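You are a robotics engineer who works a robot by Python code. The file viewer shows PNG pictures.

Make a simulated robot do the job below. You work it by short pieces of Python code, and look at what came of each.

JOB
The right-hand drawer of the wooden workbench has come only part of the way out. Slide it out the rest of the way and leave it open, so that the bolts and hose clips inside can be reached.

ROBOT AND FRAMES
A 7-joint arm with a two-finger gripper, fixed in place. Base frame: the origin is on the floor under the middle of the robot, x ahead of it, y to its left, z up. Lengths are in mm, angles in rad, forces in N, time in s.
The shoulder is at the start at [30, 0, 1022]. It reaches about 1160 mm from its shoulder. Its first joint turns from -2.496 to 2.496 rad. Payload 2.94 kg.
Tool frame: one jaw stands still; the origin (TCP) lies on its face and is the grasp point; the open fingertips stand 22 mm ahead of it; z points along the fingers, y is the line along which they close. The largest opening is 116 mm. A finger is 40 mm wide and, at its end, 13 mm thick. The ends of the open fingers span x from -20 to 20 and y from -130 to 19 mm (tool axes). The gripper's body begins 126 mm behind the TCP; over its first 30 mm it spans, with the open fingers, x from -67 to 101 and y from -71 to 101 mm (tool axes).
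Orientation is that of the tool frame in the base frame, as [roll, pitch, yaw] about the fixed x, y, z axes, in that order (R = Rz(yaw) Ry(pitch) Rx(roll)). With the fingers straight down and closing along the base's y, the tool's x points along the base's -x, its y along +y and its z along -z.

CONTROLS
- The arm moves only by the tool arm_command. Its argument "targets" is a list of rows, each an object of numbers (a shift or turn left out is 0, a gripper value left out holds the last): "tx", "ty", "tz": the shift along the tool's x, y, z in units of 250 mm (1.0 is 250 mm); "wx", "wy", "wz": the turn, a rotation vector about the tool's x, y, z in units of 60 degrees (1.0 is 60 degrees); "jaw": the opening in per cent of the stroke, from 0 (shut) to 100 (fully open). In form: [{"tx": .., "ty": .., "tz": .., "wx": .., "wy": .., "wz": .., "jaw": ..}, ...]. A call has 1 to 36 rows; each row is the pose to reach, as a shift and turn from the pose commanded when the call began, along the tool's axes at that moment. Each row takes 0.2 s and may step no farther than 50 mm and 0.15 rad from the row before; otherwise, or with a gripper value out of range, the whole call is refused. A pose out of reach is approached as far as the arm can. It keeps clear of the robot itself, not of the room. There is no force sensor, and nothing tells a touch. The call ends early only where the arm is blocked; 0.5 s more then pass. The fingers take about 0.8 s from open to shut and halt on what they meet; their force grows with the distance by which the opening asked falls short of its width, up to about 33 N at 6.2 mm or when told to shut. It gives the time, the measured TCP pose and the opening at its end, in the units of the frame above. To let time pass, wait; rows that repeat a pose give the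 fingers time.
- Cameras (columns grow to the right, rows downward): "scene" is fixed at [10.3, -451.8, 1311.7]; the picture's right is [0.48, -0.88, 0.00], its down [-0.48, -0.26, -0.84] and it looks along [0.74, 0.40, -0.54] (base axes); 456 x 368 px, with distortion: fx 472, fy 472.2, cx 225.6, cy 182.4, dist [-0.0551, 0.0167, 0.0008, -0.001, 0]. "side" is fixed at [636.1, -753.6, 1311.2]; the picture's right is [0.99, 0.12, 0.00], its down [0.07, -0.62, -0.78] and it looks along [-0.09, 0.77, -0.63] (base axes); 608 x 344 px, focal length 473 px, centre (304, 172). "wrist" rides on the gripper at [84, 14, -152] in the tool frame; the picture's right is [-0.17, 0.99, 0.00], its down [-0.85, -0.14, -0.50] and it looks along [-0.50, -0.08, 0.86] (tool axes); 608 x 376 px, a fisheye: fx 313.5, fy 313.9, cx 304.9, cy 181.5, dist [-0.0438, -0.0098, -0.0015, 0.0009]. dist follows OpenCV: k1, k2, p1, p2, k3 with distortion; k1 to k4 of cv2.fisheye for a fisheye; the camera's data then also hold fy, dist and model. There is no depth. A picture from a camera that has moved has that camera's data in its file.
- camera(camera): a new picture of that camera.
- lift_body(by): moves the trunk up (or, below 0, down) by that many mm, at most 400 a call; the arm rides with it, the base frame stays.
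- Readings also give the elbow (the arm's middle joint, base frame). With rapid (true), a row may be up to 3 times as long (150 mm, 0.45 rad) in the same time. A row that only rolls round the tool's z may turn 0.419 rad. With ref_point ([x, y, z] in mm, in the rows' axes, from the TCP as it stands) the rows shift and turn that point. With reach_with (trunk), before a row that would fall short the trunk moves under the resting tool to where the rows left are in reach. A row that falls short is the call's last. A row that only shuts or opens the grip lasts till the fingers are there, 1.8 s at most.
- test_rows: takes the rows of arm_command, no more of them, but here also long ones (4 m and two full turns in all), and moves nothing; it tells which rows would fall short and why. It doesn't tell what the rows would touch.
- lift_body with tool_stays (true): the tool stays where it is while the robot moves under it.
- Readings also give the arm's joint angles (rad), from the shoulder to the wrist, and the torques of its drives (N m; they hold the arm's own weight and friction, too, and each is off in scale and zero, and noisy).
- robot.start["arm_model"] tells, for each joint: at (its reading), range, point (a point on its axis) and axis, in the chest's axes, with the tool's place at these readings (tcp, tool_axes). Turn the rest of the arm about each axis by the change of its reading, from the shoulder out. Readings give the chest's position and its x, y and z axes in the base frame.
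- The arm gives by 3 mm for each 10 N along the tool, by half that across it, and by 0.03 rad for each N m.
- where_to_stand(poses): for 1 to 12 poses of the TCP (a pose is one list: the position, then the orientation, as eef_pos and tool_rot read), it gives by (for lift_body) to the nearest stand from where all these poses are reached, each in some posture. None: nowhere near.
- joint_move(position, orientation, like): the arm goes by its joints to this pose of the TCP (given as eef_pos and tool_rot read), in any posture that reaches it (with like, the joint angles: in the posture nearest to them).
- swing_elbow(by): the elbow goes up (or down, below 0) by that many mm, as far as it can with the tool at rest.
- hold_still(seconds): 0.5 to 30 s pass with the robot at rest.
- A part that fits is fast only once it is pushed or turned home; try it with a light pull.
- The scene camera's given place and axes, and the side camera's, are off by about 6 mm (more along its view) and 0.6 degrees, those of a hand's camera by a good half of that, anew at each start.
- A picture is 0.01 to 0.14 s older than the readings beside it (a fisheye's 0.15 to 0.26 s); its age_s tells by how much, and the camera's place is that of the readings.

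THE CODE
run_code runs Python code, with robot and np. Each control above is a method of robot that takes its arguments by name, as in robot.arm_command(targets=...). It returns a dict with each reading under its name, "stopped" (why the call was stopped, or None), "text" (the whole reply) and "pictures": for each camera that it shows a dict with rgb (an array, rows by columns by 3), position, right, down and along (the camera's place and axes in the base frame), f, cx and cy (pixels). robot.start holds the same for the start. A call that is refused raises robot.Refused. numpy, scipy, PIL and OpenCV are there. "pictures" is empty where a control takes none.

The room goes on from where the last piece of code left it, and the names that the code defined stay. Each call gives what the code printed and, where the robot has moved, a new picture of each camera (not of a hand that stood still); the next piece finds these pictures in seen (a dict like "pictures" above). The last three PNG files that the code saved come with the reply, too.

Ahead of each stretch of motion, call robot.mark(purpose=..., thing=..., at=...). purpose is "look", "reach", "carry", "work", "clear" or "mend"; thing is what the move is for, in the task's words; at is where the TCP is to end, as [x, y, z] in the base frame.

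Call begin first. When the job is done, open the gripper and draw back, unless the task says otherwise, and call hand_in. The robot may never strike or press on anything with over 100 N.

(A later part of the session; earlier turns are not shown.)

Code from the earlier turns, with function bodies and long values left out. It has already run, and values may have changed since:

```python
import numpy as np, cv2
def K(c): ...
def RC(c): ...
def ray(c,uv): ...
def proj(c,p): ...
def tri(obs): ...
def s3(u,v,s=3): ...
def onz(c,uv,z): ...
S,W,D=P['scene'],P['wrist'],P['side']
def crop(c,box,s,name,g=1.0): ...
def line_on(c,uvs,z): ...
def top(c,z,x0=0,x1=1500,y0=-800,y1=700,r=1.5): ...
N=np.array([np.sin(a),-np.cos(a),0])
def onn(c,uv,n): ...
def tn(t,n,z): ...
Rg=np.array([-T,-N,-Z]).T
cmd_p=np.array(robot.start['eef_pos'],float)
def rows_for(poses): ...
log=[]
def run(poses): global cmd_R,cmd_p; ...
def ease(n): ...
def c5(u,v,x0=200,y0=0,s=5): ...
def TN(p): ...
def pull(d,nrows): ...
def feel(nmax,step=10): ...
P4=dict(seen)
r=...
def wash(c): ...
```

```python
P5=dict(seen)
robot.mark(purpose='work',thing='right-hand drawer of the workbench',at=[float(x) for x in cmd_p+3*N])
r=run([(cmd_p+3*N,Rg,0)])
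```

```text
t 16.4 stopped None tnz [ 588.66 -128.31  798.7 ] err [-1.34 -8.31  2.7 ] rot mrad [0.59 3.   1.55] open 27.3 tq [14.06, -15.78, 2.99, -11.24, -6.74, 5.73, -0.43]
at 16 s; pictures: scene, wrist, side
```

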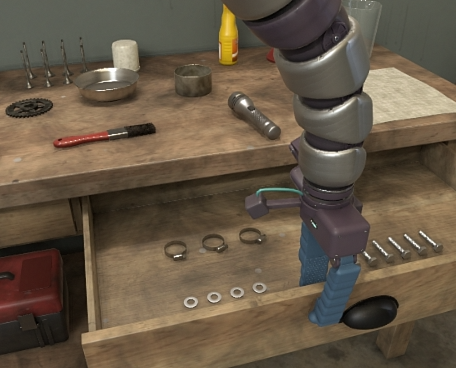

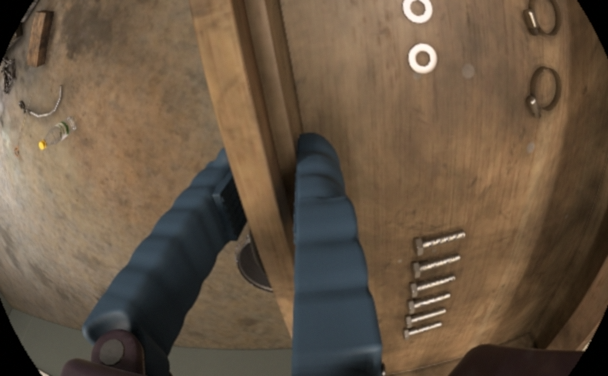

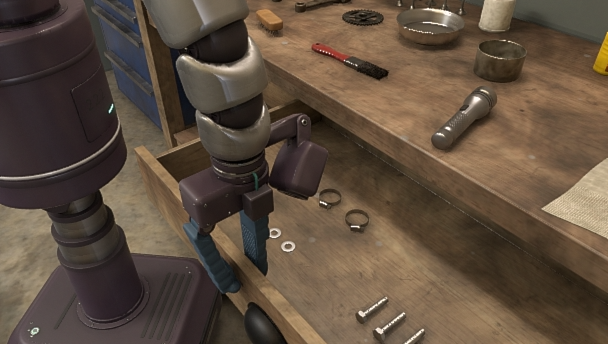

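```python
path=[(-126,797,25),(-127,797,42),(-129,797,52),(-135,801,55),(-137,818,58),(-137,845,65),(-134,878,80),(-125,912,95),(-113,942,100),(-104,961,100),(-100,968,100)]
poses=[(tn(590,n,z),Rg,j) for n,z,j in path]
print(robot.test_rows(targets=rows_for(poses))['text'])
robot.mark(purpose='clear',thing='right-hand drawer of the workbench',at=[float(x) for x in poses[-1][0]])
r=run(poses)
```

```text
every row is in reach
t 19.1 stopped None tnz [587.79 -96.7  967.7 ] err [-2.21  3.3  -0.3 ] rot mrad [ 1.59 -3.   -0.45] open 116.2 tq [0.97, -17.93, -4.83, -2.28, -0.2, 0.19, -0.01]
at 19 s; pictures: scene, wrist, side
```

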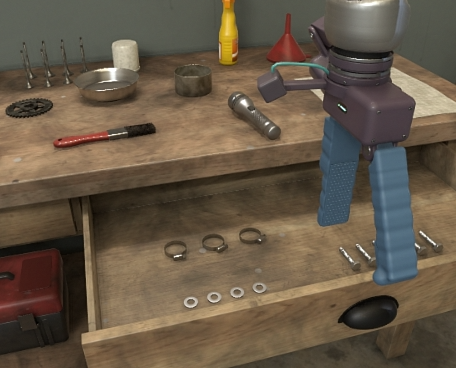

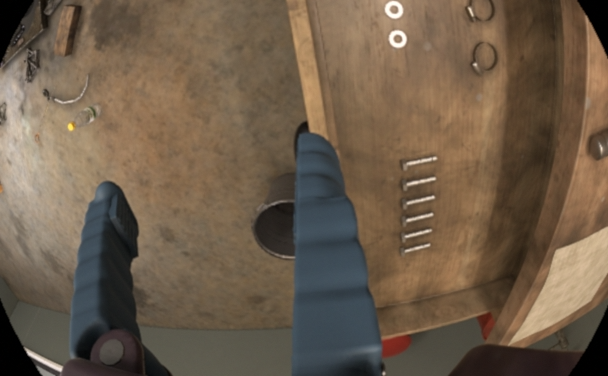

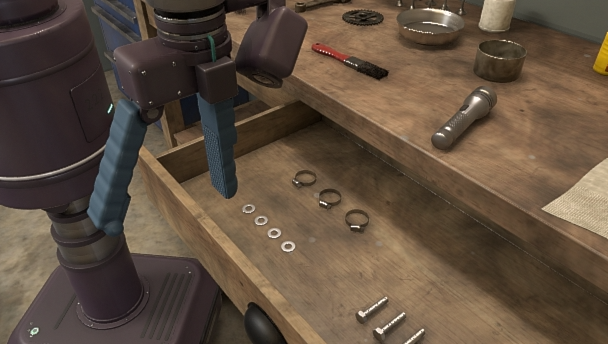

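```python
import time; time.sleep(2)
c=robot.camera(camera='side')['pictures']['side']; c2=robot.camera(camera='scene')['pictures']['scene']
def shift(a,b,box):
    f=lambda x: cv2.cvtColor(x['rgb'],cv2.COLOR_RGB2GRAY)[box[1]:box[3],box[0]:box[2]].astype(np.float32)
    return np.round(cv2.phaseCorrelate(f(a),f(b))[0],2)
print('drawer contents px shift',shift(P5['side'],c,(340,280,440,344)),shift(P5['scene'],c2,(150,220,280,320)))
print('flashlight',shift(D,c,(420,75,510,160)),'brush',shift(D,c,(305,35,395,85)))
```

```text
drawer contents px shift [-0.04  0.01] [0.51 0.  ]
flashlight [-0.02 -0.01] brush [0.04 0.  ]
at 19 s; pictures: none, as the robot has not moved
```

Request:
hand_in()

```text
Handed in.
```

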